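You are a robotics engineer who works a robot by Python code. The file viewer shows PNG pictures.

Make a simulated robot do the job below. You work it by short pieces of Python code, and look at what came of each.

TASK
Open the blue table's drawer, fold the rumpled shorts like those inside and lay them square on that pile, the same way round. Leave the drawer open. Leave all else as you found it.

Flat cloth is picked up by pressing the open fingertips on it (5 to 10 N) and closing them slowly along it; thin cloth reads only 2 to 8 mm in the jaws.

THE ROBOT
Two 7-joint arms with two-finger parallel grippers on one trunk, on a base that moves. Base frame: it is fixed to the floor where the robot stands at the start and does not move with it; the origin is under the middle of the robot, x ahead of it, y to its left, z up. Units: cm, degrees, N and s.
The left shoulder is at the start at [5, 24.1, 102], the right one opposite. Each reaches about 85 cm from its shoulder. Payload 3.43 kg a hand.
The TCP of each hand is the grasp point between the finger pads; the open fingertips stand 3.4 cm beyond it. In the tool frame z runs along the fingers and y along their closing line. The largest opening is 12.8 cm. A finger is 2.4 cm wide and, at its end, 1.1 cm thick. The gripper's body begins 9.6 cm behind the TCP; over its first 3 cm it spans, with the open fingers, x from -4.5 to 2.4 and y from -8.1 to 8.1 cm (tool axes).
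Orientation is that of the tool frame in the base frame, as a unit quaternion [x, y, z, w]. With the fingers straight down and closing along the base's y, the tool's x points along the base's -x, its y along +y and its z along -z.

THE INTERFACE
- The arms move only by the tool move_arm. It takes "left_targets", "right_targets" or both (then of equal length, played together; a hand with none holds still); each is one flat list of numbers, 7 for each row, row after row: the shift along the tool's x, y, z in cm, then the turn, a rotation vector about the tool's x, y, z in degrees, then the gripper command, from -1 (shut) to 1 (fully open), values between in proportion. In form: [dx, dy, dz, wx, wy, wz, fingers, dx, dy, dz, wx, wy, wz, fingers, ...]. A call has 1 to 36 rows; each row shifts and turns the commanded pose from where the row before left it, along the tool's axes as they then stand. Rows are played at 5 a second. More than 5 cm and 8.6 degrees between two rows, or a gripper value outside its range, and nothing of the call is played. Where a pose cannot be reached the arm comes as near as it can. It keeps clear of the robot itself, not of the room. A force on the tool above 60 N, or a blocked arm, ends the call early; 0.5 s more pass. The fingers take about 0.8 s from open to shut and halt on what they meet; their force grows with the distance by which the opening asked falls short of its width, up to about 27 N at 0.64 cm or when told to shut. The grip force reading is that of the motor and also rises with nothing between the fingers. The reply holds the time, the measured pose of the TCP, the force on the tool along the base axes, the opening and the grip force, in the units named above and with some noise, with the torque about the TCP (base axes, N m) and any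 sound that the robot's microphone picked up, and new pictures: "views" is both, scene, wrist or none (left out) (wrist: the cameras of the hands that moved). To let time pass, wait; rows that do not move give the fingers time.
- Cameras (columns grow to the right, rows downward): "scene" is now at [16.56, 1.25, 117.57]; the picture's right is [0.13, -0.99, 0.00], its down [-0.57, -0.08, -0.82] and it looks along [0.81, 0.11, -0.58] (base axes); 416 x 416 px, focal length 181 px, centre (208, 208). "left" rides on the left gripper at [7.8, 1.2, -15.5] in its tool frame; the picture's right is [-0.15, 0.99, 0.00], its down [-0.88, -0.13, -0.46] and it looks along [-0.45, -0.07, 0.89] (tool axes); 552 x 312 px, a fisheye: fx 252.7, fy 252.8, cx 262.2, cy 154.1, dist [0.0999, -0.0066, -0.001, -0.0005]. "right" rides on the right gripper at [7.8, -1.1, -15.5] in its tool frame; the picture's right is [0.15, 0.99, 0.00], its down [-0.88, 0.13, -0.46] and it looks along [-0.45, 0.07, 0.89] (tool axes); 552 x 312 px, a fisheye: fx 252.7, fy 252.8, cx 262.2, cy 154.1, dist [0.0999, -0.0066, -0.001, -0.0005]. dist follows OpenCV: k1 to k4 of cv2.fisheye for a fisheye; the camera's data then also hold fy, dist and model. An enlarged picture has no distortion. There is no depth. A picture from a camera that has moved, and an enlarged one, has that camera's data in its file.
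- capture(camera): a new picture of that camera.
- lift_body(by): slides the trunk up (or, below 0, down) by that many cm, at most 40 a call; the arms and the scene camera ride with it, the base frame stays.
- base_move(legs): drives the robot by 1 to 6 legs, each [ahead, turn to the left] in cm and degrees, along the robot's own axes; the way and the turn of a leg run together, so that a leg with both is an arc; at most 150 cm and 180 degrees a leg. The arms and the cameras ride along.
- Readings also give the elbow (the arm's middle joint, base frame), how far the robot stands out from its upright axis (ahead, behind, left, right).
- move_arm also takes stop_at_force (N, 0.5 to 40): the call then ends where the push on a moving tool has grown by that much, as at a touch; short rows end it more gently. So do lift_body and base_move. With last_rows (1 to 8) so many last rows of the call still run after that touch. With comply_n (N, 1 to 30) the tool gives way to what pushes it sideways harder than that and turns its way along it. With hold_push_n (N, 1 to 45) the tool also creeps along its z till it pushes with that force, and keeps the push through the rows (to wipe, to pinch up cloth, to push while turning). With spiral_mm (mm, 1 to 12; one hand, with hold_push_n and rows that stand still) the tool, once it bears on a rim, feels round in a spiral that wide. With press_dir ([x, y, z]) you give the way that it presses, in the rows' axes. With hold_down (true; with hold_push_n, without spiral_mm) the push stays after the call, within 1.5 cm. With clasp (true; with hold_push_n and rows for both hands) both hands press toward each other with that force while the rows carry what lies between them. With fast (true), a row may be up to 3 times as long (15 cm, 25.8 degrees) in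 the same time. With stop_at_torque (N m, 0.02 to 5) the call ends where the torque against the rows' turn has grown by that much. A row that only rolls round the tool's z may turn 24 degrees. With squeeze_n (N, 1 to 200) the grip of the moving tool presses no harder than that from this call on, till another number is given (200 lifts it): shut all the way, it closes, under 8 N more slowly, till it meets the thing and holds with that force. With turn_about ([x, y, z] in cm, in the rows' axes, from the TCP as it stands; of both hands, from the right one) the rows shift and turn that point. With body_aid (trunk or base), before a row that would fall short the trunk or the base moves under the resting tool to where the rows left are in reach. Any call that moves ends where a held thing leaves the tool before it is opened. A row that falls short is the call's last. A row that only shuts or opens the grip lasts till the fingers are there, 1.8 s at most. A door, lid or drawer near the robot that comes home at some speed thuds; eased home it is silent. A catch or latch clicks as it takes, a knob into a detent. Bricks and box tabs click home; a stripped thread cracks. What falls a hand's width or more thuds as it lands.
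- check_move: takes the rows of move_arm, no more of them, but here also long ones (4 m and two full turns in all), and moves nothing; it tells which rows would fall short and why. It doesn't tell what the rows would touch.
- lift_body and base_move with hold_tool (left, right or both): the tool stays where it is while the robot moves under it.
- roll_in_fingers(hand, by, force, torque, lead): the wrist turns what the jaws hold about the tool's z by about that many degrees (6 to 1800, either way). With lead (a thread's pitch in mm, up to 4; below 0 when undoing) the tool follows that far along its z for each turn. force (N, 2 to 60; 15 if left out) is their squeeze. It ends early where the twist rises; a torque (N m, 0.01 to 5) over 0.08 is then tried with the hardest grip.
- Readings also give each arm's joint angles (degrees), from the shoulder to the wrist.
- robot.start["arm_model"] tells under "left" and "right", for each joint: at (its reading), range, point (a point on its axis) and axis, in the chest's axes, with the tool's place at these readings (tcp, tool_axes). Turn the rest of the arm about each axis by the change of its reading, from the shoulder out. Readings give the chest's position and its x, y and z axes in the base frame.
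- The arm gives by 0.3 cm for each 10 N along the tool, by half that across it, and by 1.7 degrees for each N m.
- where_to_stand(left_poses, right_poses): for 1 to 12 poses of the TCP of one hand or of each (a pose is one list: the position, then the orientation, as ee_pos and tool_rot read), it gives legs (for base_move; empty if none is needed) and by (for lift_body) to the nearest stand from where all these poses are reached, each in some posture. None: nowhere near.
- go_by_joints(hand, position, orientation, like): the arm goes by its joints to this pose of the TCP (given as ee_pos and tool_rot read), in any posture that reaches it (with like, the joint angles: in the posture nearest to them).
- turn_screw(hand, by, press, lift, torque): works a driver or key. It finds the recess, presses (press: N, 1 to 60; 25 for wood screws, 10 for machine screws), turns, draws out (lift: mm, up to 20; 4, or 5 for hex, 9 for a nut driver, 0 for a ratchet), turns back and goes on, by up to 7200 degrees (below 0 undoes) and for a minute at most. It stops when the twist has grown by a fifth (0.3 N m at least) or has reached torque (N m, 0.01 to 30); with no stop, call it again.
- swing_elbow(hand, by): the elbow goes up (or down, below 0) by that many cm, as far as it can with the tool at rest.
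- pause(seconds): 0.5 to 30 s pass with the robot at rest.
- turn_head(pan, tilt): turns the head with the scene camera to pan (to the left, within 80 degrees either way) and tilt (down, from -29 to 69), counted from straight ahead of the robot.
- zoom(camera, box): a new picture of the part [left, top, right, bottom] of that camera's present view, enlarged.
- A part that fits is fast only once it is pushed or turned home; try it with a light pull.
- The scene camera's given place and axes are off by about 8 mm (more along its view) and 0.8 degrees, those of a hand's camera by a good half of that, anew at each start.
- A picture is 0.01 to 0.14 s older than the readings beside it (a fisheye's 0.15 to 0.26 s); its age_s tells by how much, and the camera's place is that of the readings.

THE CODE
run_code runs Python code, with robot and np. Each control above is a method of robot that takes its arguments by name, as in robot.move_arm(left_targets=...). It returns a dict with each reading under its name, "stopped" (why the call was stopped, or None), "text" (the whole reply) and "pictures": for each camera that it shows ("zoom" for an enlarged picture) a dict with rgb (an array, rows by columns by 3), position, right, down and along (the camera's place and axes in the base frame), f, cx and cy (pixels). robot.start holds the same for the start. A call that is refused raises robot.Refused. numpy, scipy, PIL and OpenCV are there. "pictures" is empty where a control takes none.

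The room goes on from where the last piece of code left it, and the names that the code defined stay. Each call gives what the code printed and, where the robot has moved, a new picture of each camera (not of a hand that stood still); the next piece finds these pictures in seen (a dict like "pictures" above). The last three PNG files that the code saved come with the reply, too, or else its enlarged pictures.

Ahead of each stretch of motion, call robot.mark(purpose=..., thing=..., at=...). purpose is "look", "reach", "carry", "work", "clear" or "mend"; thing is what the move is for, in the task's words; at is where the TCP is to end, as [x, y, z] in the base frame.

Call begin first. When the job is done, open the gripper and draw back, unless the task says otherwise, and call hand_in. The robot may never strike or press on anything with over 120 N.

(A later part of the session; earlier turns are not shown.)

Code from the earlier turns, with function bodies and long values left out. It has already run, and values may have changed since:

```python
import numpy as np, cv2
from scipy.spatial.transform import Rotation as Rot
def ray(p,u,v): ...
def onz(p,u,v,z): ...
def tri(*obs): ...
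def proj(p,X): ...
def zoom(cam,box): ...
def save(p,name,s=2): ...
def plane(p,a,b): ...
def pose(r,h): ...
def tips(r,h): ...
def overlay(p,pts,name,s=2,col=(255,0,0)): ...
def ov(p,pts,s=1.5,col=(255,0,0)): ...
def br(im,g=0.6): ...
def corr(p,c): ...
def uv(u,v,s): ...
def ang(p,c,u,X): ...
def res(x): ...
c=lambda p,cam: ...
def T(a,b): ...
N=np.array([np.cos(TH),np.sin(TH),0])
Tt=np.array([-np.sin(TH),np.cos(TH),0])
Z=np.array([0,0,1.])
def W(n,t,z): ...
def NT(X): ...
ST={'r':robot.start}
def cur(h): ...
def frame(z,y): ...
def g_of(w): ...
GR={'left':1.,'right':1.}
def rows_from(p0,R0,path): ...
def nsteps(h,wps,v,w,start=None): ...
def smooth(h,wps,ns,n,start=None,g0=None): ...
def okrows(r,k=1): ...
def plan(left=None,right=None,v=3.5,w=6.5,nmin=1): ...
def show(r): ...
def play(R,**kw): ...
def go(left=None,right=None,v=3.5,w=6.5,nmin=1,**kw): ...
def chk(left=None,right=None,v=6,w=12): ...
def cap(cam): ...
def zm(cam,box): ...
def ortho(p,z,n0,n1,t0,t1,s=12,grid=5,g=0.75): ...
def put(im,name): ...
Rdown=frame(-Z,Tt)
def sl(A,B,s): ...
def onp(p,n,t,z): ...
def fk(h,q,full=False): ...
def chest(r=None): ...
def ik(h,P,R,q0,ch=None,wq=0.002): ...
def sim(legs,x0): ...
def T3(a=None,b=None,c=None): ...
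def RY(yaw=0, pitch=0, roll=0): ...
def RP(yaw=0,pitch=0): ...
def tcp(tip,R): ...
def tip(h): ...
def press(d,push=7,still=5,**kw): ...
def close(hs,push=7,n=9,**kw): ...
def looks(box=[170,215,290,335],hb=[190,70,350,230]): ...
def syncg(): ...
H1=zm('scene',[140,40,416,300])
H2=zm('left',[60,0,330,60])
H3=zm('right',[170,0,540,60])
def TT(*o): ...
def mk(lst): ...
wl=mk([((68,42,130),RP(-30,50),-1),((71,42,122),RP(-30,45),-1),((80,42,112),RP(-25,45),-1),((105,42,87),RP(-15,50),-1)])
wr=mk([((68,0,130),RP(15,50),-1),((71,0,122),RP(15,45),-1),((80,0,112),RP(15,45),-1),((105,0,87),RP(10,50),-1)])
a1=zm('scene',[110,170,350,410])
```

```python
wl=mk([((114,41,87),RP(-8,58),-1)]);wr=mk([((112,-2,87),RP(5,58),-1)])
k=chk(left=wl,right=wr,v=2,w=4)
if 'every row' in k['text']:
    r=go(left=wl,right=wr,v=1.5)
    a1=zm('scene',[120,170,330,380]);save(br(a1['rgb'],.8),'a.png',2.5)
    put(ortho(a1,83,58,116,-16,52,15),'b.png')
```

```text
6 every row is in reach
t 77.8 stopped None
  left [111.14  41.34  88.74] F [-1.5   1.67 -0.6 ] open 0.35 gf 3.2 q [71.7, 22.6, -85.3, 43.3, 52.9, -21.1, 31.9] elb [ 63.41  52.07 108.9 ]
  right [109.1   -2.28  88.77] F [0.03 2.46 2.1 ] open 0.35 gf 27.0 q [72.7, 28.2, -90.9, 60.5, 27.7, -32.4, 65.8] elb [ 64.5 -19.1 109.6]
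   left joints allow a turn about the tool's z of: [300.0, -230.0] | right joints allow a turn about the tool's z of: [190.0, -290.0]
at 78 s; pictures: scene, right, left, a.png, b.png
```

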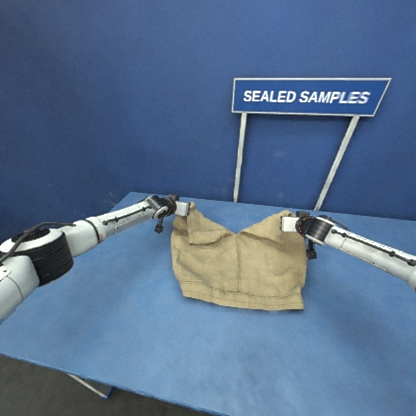

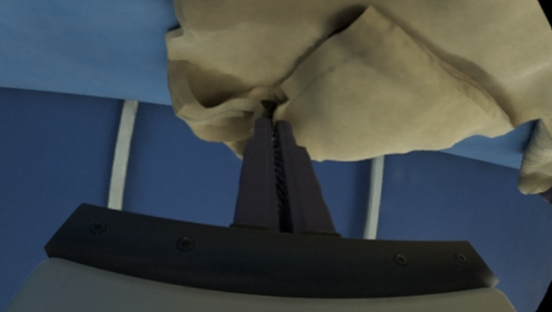

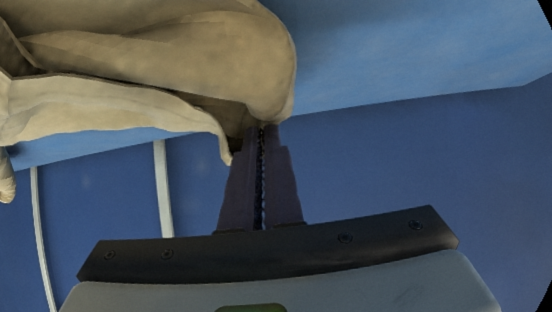

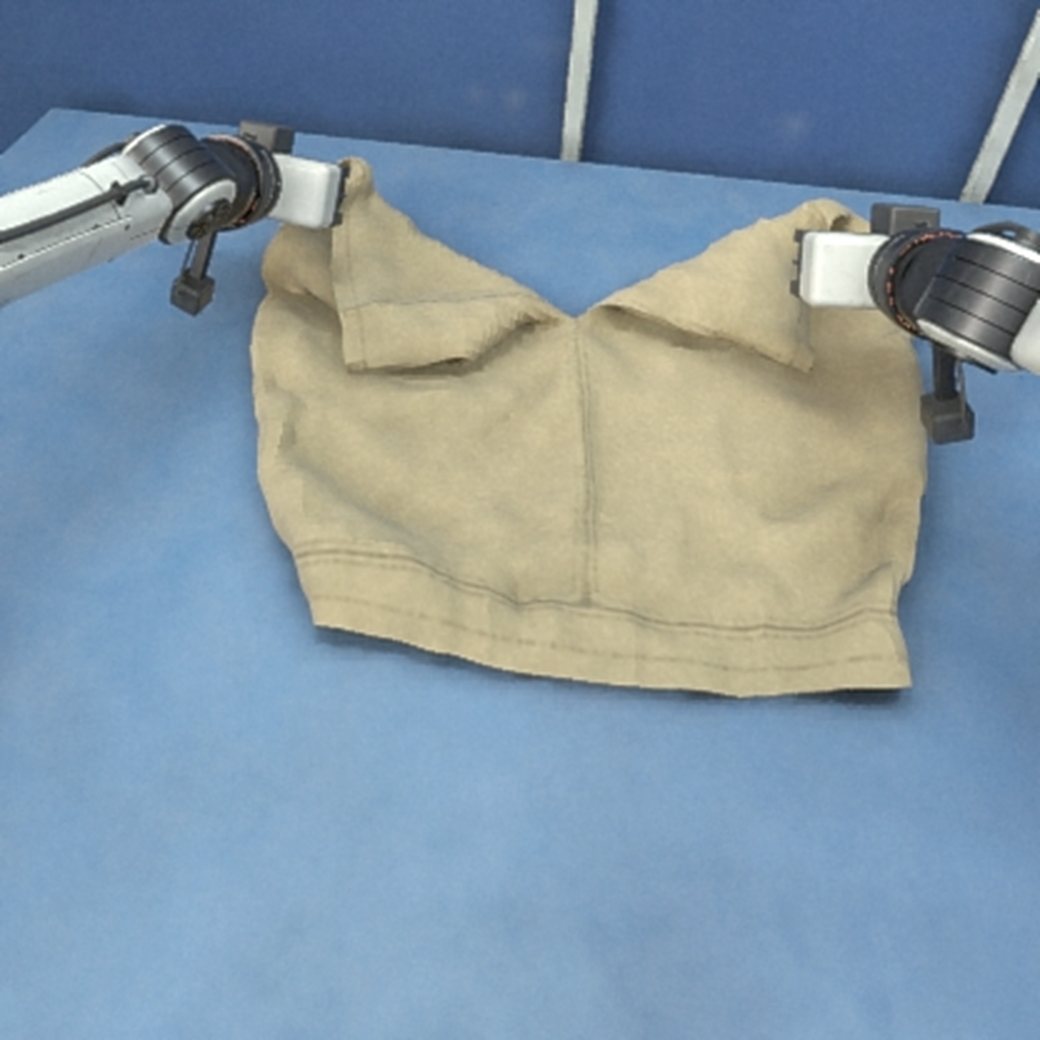

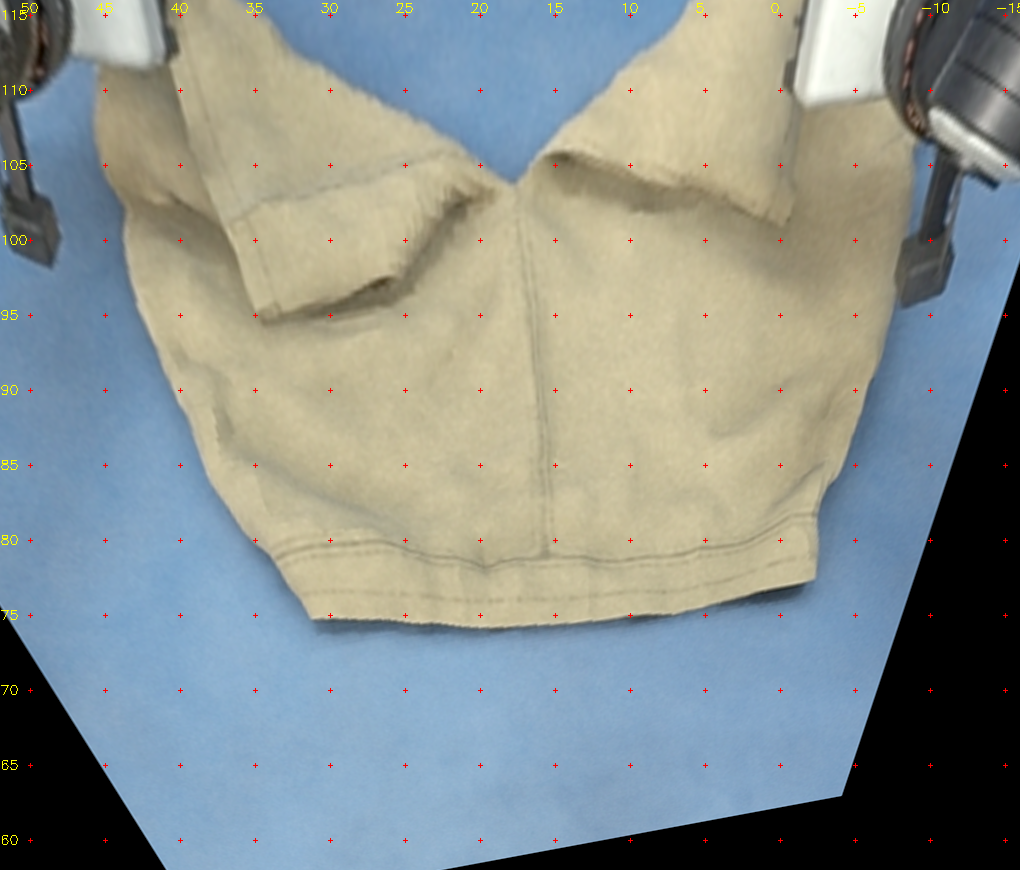

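```python
robot.mark(purpose='clear',thing='rumpled shorts',at=list(W(100,38,98)))
g=g_of(4.5)
r=play({h+'_targets':[0,0,0,0,0,0,g] for h in('left','right')})
(pl,Rl),(pr_,Rr)=cur('left'),cur('right')
RLg=RP(-5,0);RRg=RP(8,0)
wl=[(pl-4*Rl.apply([0,0,1.])+2*Z,Rl,g)]+mk([((96,38,98),RP(-8,30),g),((78,31,92),RLg,g)])
wr=[(pr_-4*Rr.apply([0,0,1.])+2*Z,Rr,g)]+mk([((96,-3,98),RP(8,30),g),((80,-2,92),RRg,g)])
robot.mark(purpose='reach',thing='waistband of the shorts',at=list(W(77,30.5,85.5)))
r=go(left=wl,right=wr,v=3.5)
C1=zm('scene',[150,190,330,370]);C2=zm('left',[130,20,400,240]);C3=zm('right',[150,20,420,240])
save(br(C1['rgb'],.8),'a.png',2.5);save(br(C2['rgb'],.8),'b.png',2);save(br(C3['rgb'],.7),'c.png',2)
```

```text
t 79.1 stopped None
  left [111.21  41.39  88.75] F [-1.09  2.25 -1.1 ] open 4.55 gf 0.0 q [71.7, 22.5, -85.3, 43.0, 53.4, -21.1, 31.3] elb [ 63.41  52.07 108.9 ]
  right [109.1   -2.31  88.77] F [0.15 1.61 3.2 ] open 4.53 gf 0.1 q [72.6, 28.1, -90.7, 60.6, 27.6, -32.7, 65.9] elb [ 64.5 -19.1 109.5]
   left joints allow a turn about the tool's z of: [300.0, -230.0] | right joints allow a turn about the tool's z of: [190.0, -290.0]
t 82.1 stopped None
  left [77.94 30.99 95.25] F [ 4.24 -0.49 -0.4 ] open 4.55 gf 0.0 q [87.7, 32.1, -85.1, 97.2, 88.3, -93.9, 58.3] elb [ 62.57  56.78 116.9 ]
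  right [80.02 -2.09 95.4 ] F [ 0.49 -0.59  0.5 ] open 4.53 gf 0.1 q [92.4, 43.0, -91.0, 97.9, 91.6, -90.3, 48.5] elb [ 61.74 -26.   118.7 ]
   left joints allow a turn about the tool's z of: [230.0, -110.0] | right joints allow a turn about the tool's z of: [120.0, -220.0]
at 82 s; pictures: scene, right, left, a.png, b.png, c.png
```

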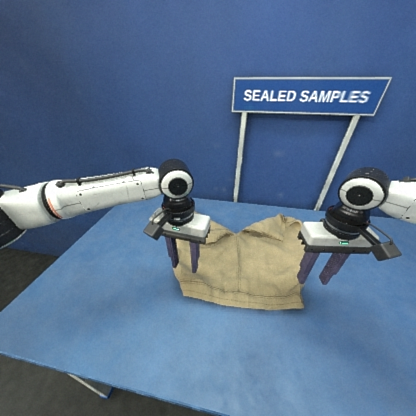

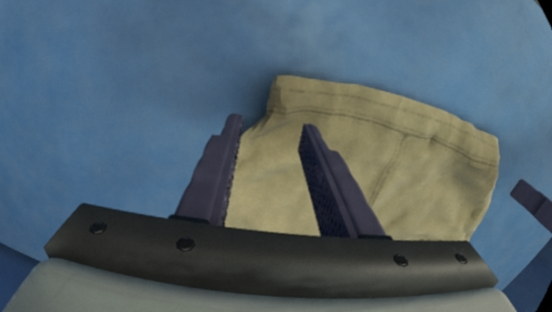

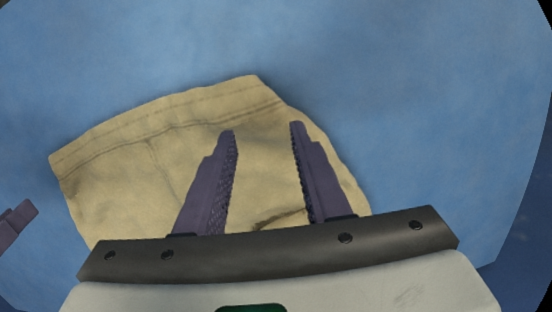

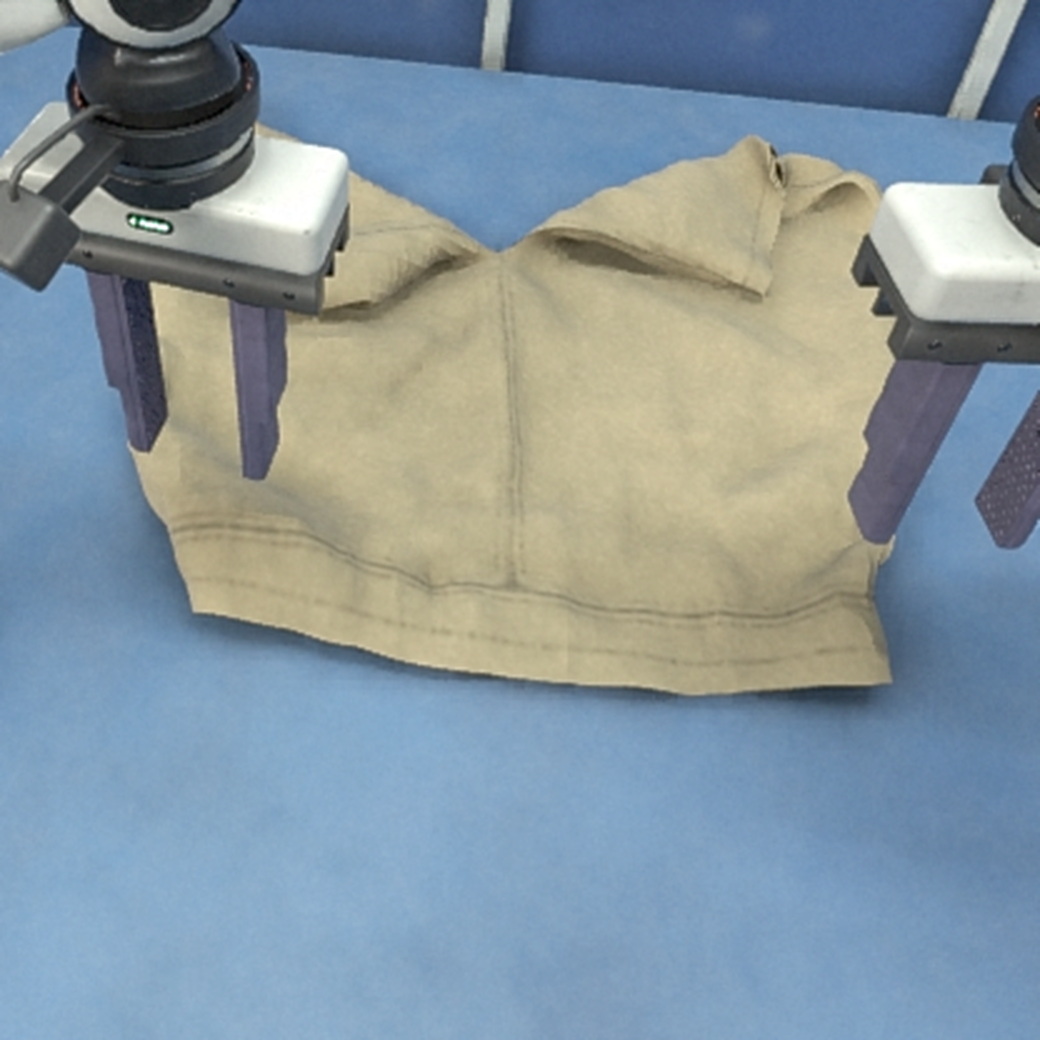

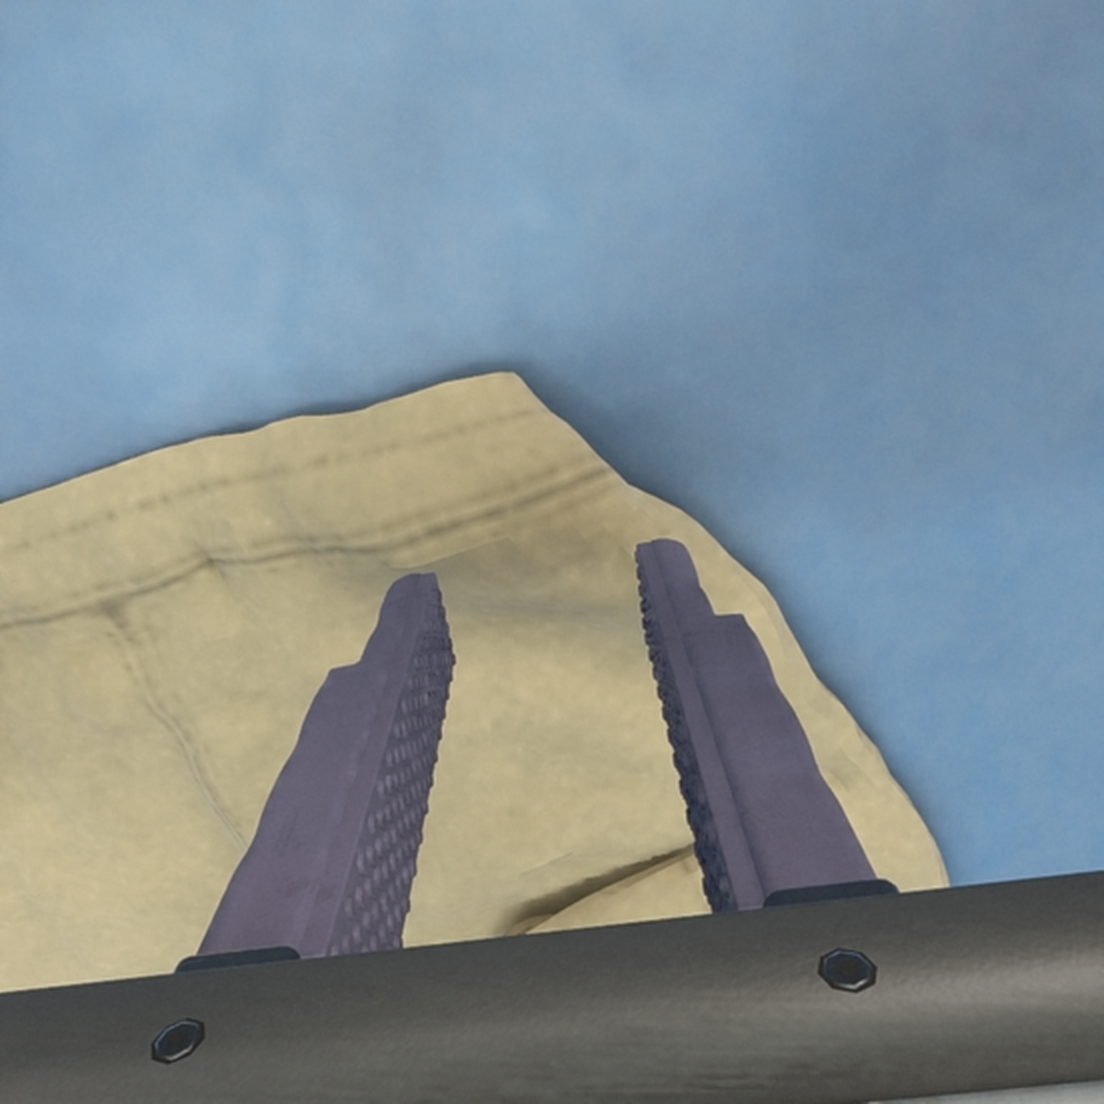

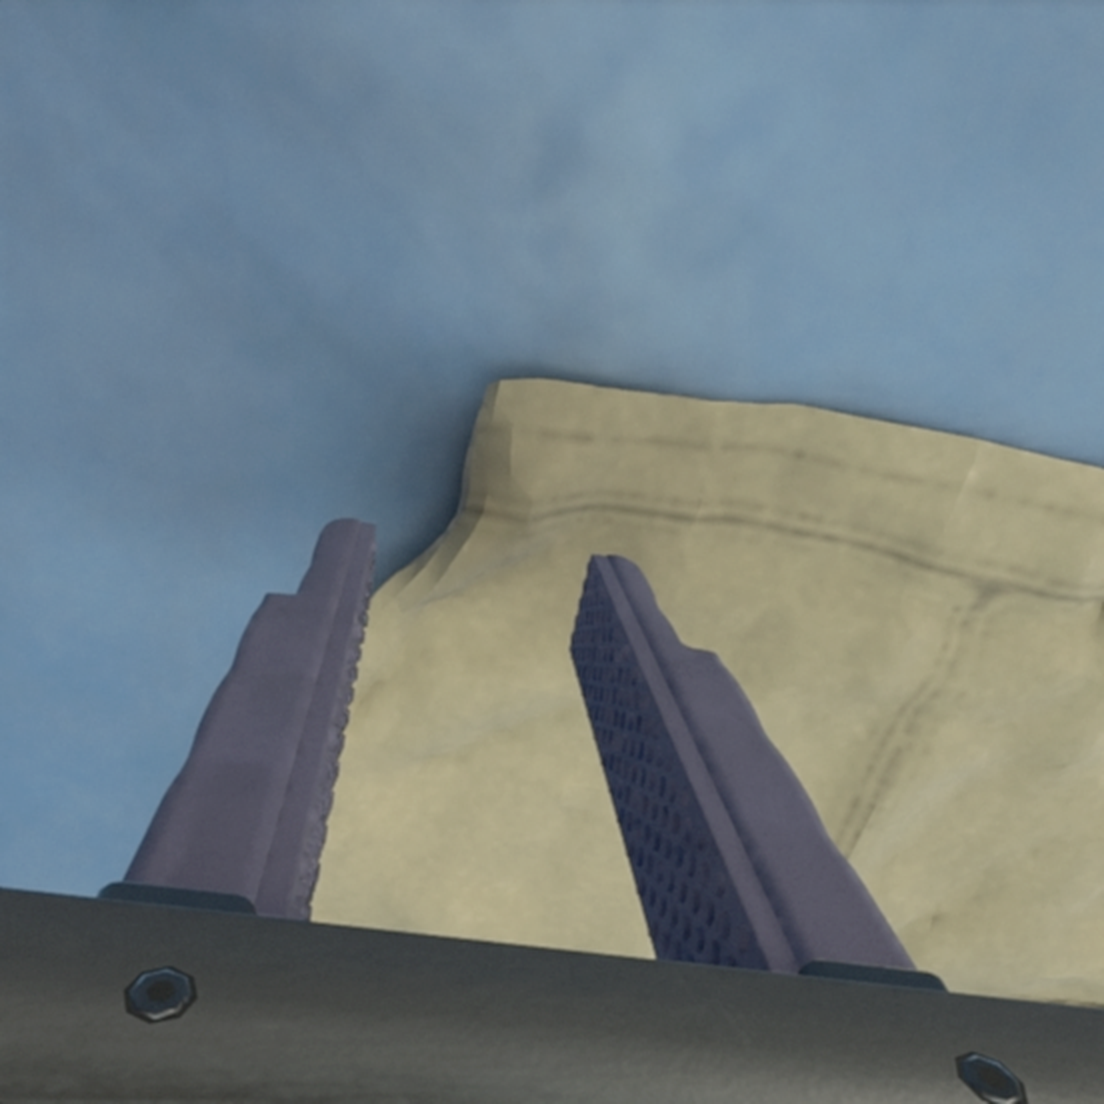

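```python
print('L corner',TT((C1,193,611,2.5),(C2,513,374,2)))
print('L band',TT((C1,172,538,2.5),(C2,612,472,2)))
print('R corner',TT((C1,891,684,2.5),(C3,499,381,2)))
print('R band',TT((C1,872,597,2.5),(C3,463,514,2)))
print('centre band',TT((C1,514,585,2.5),(C2,112,607,2),(C3,985,590,2)))
d1=zm('right',[440,100,530,190]);d2=zm('left',[30,115,120,205])
put(np.hstack([br(d1['rgb'],.7),br(d2['rgb'],.8)]),'a.png')
def ikpath(h,wps,q0=None,ch=None):
    q=np.array(q0 if q0 is not None else ST['r'][h+'_joint angles']);c0,C=ch or chest()
    for P,R,g in wps:
        q,e=ik(h,P,R,q,ch);_,_,pts,_=fk(h,q,True)
        print(h,NT(P).round(0),q.round(0),'err %.2f'%e,'elb',NT(C@pts[3]+c0).round(0),'wr',NT(C@pts[5]+c0).round(0))
    return q
def RZ(yaw,n_lean=0,t_lean=0):
    # hand yawed, then tilted so that fingers point toward +n by n_lean and toward +t by t_lean (degrees, as one tilt)
    ax=-Tt*n_lean+N*t_lean
    return Rot.from_rotvec(np.radians(ax))*Rot.from_rotvec(Z*np.radians(yaw))*Rdown
Lw=mk([((80,33,136),RZ(0,50,0),-1),((70,38,136),RZ(45,45,-15),-1),((67,40,133),RZ(80,30,-35),-1),((67,17,108),RZ(85,15,-35),-1),((67,-6,85),RZ(85,10,-40),-1)])
Rw=mk([((80,1,136),RZ(0,50,0),-1),((93,16,136),RZ(45,55,20),-1),((99,40,133),RZ(80,60,45),-1),((99,17,108),RZ(85,55,25),-1),((99,-6,85),RZ(85,45,5),-1)])
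ikpath('left',Lw);ikpath('right',Rw)
k=chk(left=Lw,right=Rw)
```

```text
L corner (array([74.01, 31.03, 84.18]), [0.11, 0.11])
L band (array([77.53, 33.25, 84.21]), [0.13, 0.13])
R corner (array([76.95, -2.07, 83.59]), [0.06, 0.06])
R band (array([80.92, -1.95, 84.1 ]), [0.08, 0.08])
centre band (array([78.8 , 15.5 , 82.82]), [0.3, 0.34, 0.08])
left [ 77.  33. 138.] [ 129.   33.  -67.   97.   84. -107.   60.] err 0.00 elb [ 56.  57. 136.] wr [ 59.  33. 153.]
left [ 68.  39. 138.] [ 132.   52.  -58.  107.  105. -106.  109.] err 0.00 elb [ 50.  65. 132.] wr [ 51.  44. 154.]
left [ 65.  42. 135.] [126.  66. -59. 103. 126. -98. 138.] err 0.00 elb [ 46.  69. 127.] wr [ 54.  55. 152.]
left [ 66.  19. 111.] [ 128.   43. -104.  132.  107.  -46.  172.] err 0.01 elb [ 54.  62. 132.] wr [ 60.  32. 129.]
left [66. -4. 88.] [ 49.   0. -76. 100.  42. -67. 172.] err 0.01 elb [59. 40. 98.] wr [ 63.  11. 105.]
right [ 77.   1. 138.] [ 135.   37.  -73.   99.   87. -106.   62.] err 0.00 elb [ 56. -24. 136.] wr [ 59.   1. 153.]
right [ 90.  15. 138.] [124.  22. -77.  80.  77. -78.  20.] err 0.00 elb [ 62. -16. 135.] wr [ 71.   8. 150.]
right [ 96.  38. 134.] [115.  -6. -84.  54.  65. -43.  -0.] err 0.00 elb [ 65.  -1. 131.] wr [ 78.  24. 140.]
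right [ 96.  16. 110.] [102.  30. -99.  98.  46. -49.   7.] err 0.00 elb [ 65. -20. 123.] wr [ 78.   7. 121.]
right [97. -6. 87.] [  89.   46. -115.   93.   39.  -40.   -4.] err 0.00 elb [ 61. -27. 117.] wr [ 80.  -8. 104.]
28 left hand would fall short: row 26, 27, 28 (row 26: the arm would meet the robot's body; short by 2.8 cm and 1.0 degrees; another posture of the arm reaches the last pose; with body_aid the robot looks for a place from which the rows are in reach)
at 82 s; pictures: scene, a.png
```

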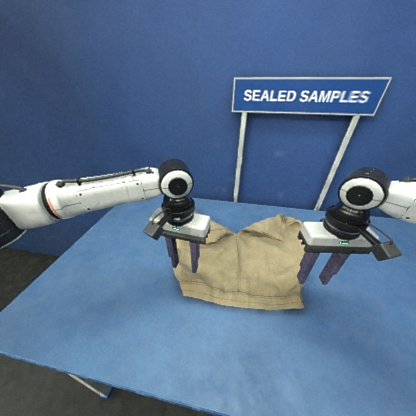

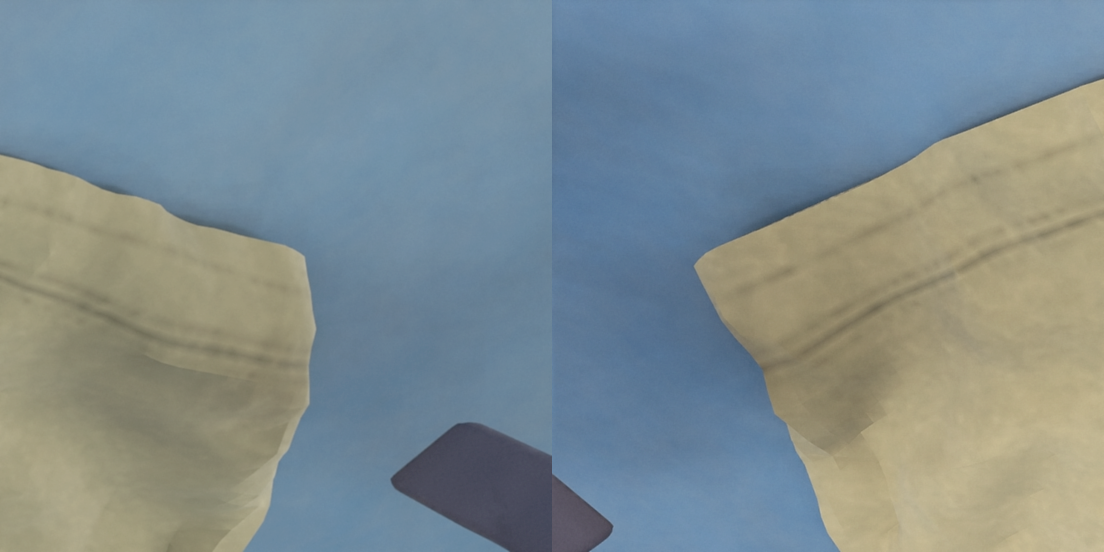

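```python
Lw=mk([((82,30,134),RZ(-20,45,0),-1),((74,34,135),RZ(15,42,-15),-1),((72,37,133),RZ(45,32,-30),-1),((72,12,108),RZ(50,20,-32),-1),((72,-15,85),RZ(50,12,-40),-1)])
Rw=mk([((82,-1,134),RZ(5,45,0),-1),((96,12,135),RZ(45,55,20),-1),((103,37,133),RZ(80,62,42),-1),((103,12,108),RZ(85,57,22),-1),((103,-15,85),RZ(88,48,0),-1)])
ikpath('left',Lw);ikpath('right',Rw)
k=chk(left=Lw,right=Rw)
RLg=RP(-25,0);RRg=RP(8,0);g=g_of(4.8)
r=go(left=mk([((76.8,32.1,84.3),RLg,g)]),right=mk([((79.0,-1.0,84.3),RRg,g)]),v=2.5)
r=press({'left':1.5,'right':1.5},still=4)
_=looks(box=[160,220,320,380])
```

```text
left [ 80.  30. 136.] [ 128.   27.  -70.   90.   85. -106.   40.] err 0.00 elb [ 57.  54. 136.] wr [ 63.  30. 153.]
left [ 72.  35. 137.] [ 129.   44.  -61.  101.  101. -104.   80.] err 0.00 elb [ 53.  62. 133.] wr [ 56.  40. 154.]
left [ 70.  39. 135.] [123.  56. -59. 100. 116. -98. 104.] err 0.00 elb [ 50.  66. 129.] wr [ 58.  50. 152.]
left [ 71.  14. 111.] [ 99.  29. -75. 121.  85. -71. 145.] err 0.00 elb [ 63.  55. 123.] wr [ 63.  26. 129.]
left [ 71. -13.  88.] [ 72. -15. -95.  73.  59. -45. 144.] err 0.00 elb [ 64.  32. 108.] wr [ 67.   2. 105.]
right [ 80.  -1. 136.] [ 132.   39.  -74.   95.   88. -105.   52.] err 0.00 elb [ 56. -24. 135.] wr [ 63.  -1. 153.]
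right [ 93.  11. 137.] [122.  26. -77.  78.  78. -75.  14.] err 0.00 elb [ 62. -18. 133.] wr [ 74.   4. 149.]
right [100.  35. 134.] [113.  -6. -83.  47.  67. -41.  -9.] err 0.00 elb [ 65.  -1. 130.] wr [ 81.  22. 140.]
right [100.  11. 110.] [ 99.  33. -97.  92.  47. -46.  -2.] err 0.00 elb [ 64. -22. 122.] wr [ 81.   3. 121.]
right [100. -15.  87.] [  87.   49. -113.   82.   41.  -33.  -17.] err 0.00 elb [ 59. -29. 116.] wr [ 83. -15. 103.]
28 every row is in reach
t 83.7 stopped None
  left [76.83 32.09 87.65] F [ 2.05 -1.05  2.4 ] open 4.85 gf 0.0 q [80.7, 34.5, -90.1, 99.1, 81.7, -86.0, 38.3] elb [ 61.64  57.82 113.7 ]
  right [79.03 -0.92 87.64] F [0.14 0.27 1.8 ] open 4.83 gf 0.0 q [84.1, 41.4, -94.3, 98.2, 84.6, -82.9, 50.9] elb [ 62.11 -25.29 115.3 ]
   left joints allow a turn about the tool's z of: [210.0, -130.0] | right joints allow a turn about the tool's z of: [120.0, -220.0]
t 85.4 stopped None
  left [76.82 32.07 86.13] F [ 2.94 -0.84  3.5 ] open 4.83 gf 0.0 q [79.2, 34.2, -90.8, 98.4, 80.2, -84.6, 38.2] elb [ 61.6   57.73 112.9 ]
  right [79.   -0.95 85.98] F [0.41 0.58 1.7 ] open 4.83 gf 0.1 q [82.4, 41.1, -94.9, 97.5, 83.2, -81.3, 50.7] elb [ 62.16 -25.2  114.51]
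   left joints allow a turn about the tool's z of: [210.0, -130.0] | right joints allow a turn about the tool's z of: [120.0, -220.0]
  tip left [76.81 32.08 82.73]
  tip right [78.98 -0.96 82.58]
at 85 s; pictures: scene, right, left, a.png, b.png
```

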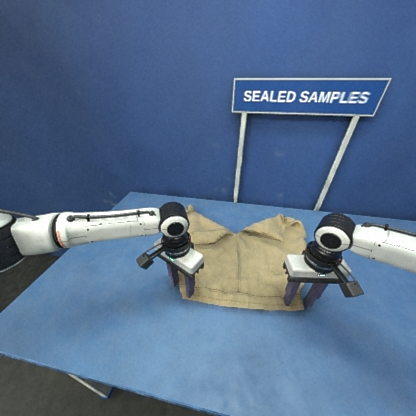

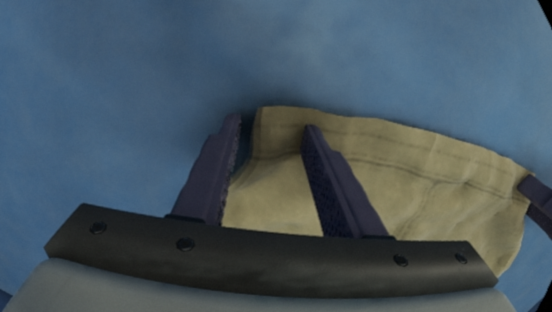

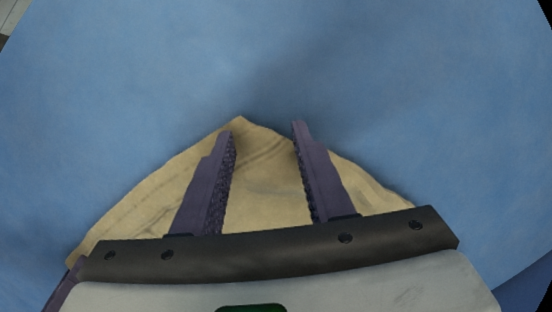

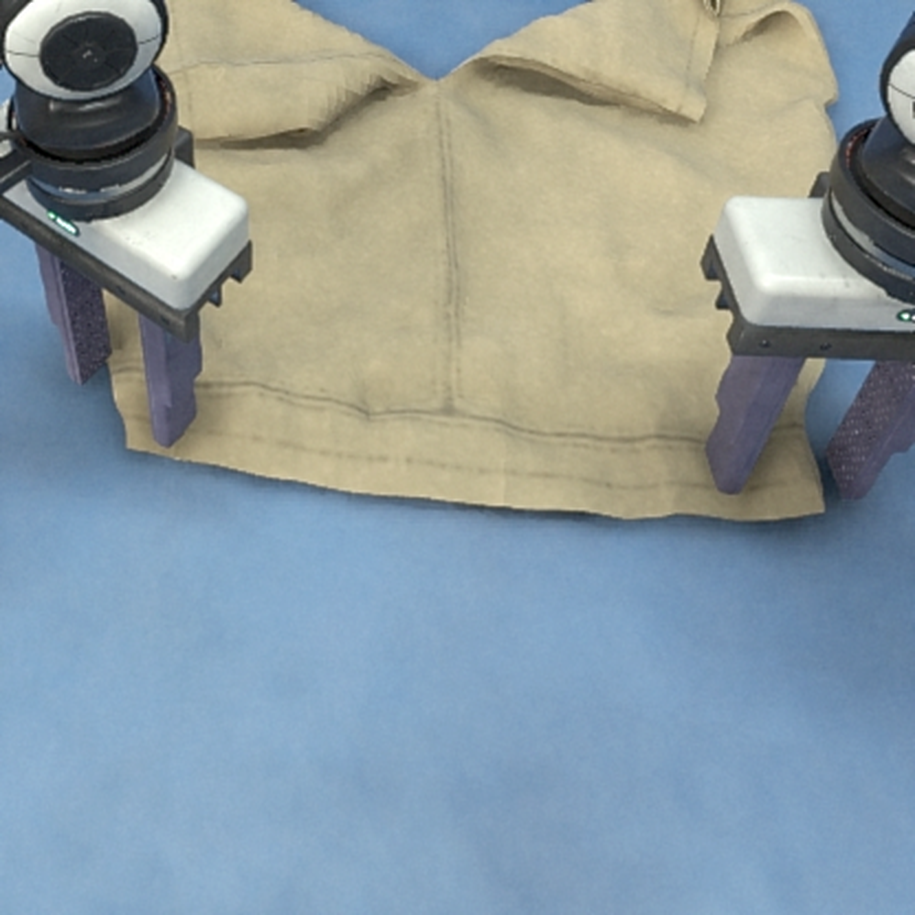

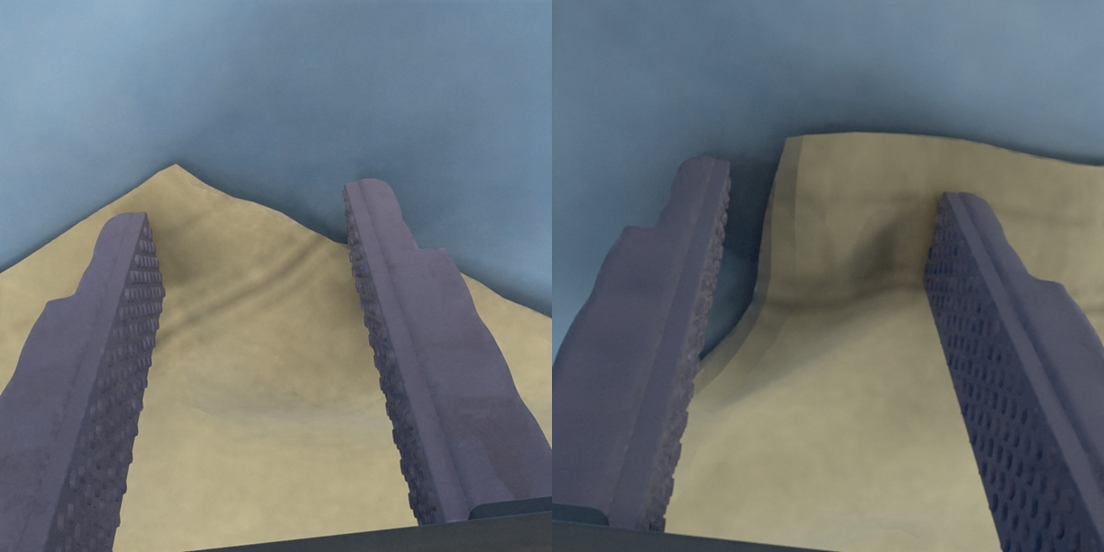

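```python
def pinch(d,push=7,n=8,pre=4):
    # d: hand -> shift along tool y during the closing
    R={}
    for h,dy in d.items():
        R[h+'_targets']=[0,0,0,0,0,0,GR[h]]*pre+sum([[0,dy/n,0,0,0,0,float(g)] for g in np.linspace(GR[h],-1,n+1)[1:]],[])+[0,0,0,0,0,0,-1]*2
    r=play(R,hold_push_n=push)
    for k in range(2):
        if r['stopped'] and 'left the tool' in r['stopped']:
            R={}
            for h in d:
                g0=g_of(r[h+'_opening']) if r[h+'_opening']>0.8 else -1
                R[h+'_targets']=sum([[0,0,0,0,0,0,float(g)] for g in [g0]+list(np.linspace(g0,-1,4)[1:])+[-1,-1]],[])
            r=play(R,hold_push_n=push)
    for h in d: print('  tip',h,NT(tip(h)))
    return r
r=pinch({'left':-1.2,'right':1.3})
_=looks(box=[160,220,320,380])
```

```text
t 88.7 stopped None
  left [76.35 30.99 85.91] F [ 3.84 -0.18  6.7 ] open 0.65 gf 9.7 q [78.7, 33.1, -90.8, 99.1, 79.3, -84.4, 39.8] elb [ 61.82  57.28 112.6 ]
  right [78.88  0.35 85.65] F [0.32 0.62 6.  ] open 0.72 gf 23.5 q [81.7, 39.7, -94.6, 97.5, 82.4, -80.6, 52.3] elb [ 62.52 -24.49 114.2 ]
   left joints allow a turn about the tool's z of: [210.0, -130.0] | right joints allow a turn about the tool's z of: [120.0, -220.0]
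  tip left [76.37 30.98 82.51]
  tip right [78.89  0.37 82.25]
at 89 s; pictures: scene, right, left, a.png, b.png
```

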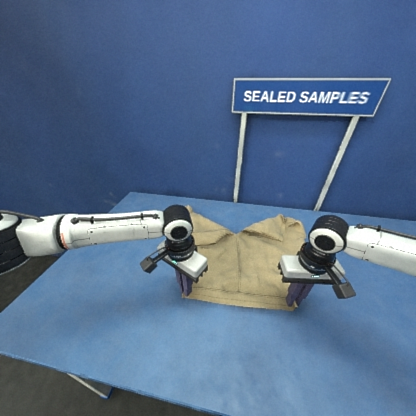

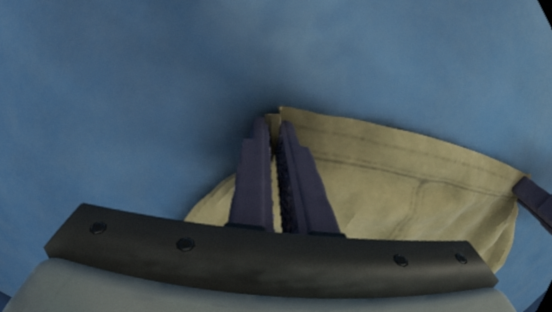

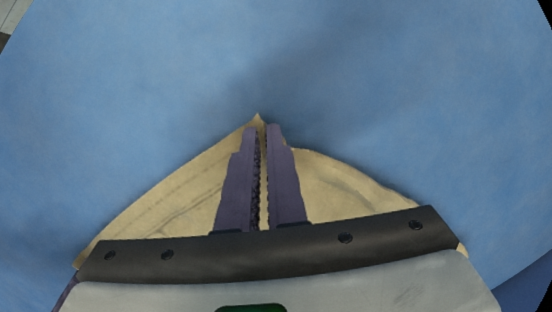

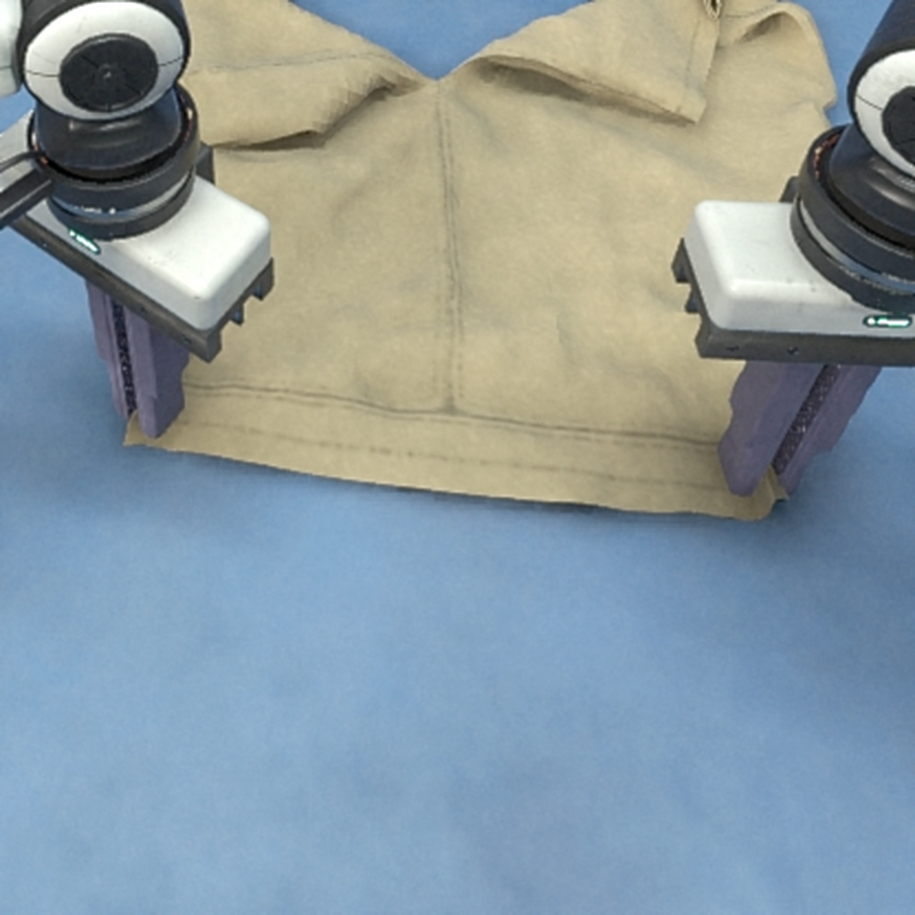

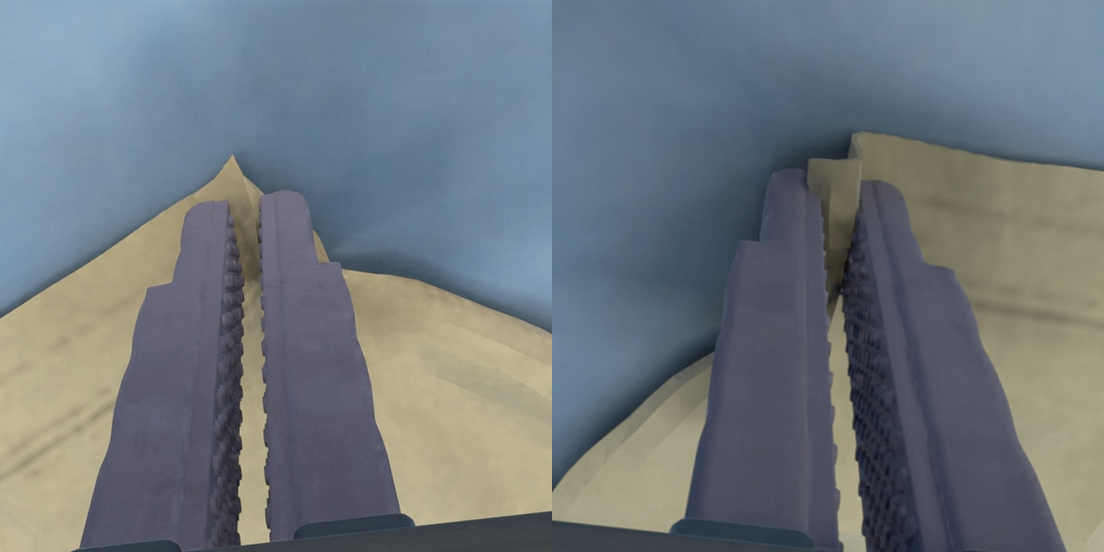

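```python
wl=mk([((77,31,88),RZ(-25,0,0),-1),((84,31,112),RZ(-22,20,0),-1),((86,31,136),RZ(-20,45,0),-1)])
wr=mk([((79,0.2,88),RZ(8,0,0),-1),((85,0,112),RZ(6,20,0),-1),((86,0,136),RZ(5,45,0),-1)])
robot.mark(purpose='work',thing='rumpled shorts',at=list(wl[-1][0]))
r=go(left=wl,right=wr,v=3)
import time;time.sleep(1.5)
H1=zm('scene',[130,40,416,326]);save(br(H1['rgb'],.75),'a.png',2.5)
H2=zm('left',[60,0,380,60]);H3=zm('right',[170,0,500,60])
save(br(H2['rgb'],.65),'b.png',2);save(br(H3['rgb'],.6),'c.png',2)
```

```text
t 92.7 stopped None
  left [ 83.93  30.77 137.97] F [ 0.22 -0.   -0.7 ] open 0.2 gf 27.0 q [128.8, 23.9, -72.9, 78.7, 82.5, -102.6, 31.8] elb [ 57.74  52.63 136.6 ]
  right [ 83.9    0.28 138.  ] F [0.08 3.   0.6 ] open 0.7 gf 23.2 q [130.1, 32.0, -74.1, 83.2, 83.9, -104.0, 46.1] elb [ 58.13 -21.22 135.9 ]
   left joints allow a turn about the tool's z of: [200.0, -140.0] | right joints allow a turn about the tool's z of: [120.0, -210.0]
at 95 s; pictures: scene, right, left, a.png, b.png, c.png
```

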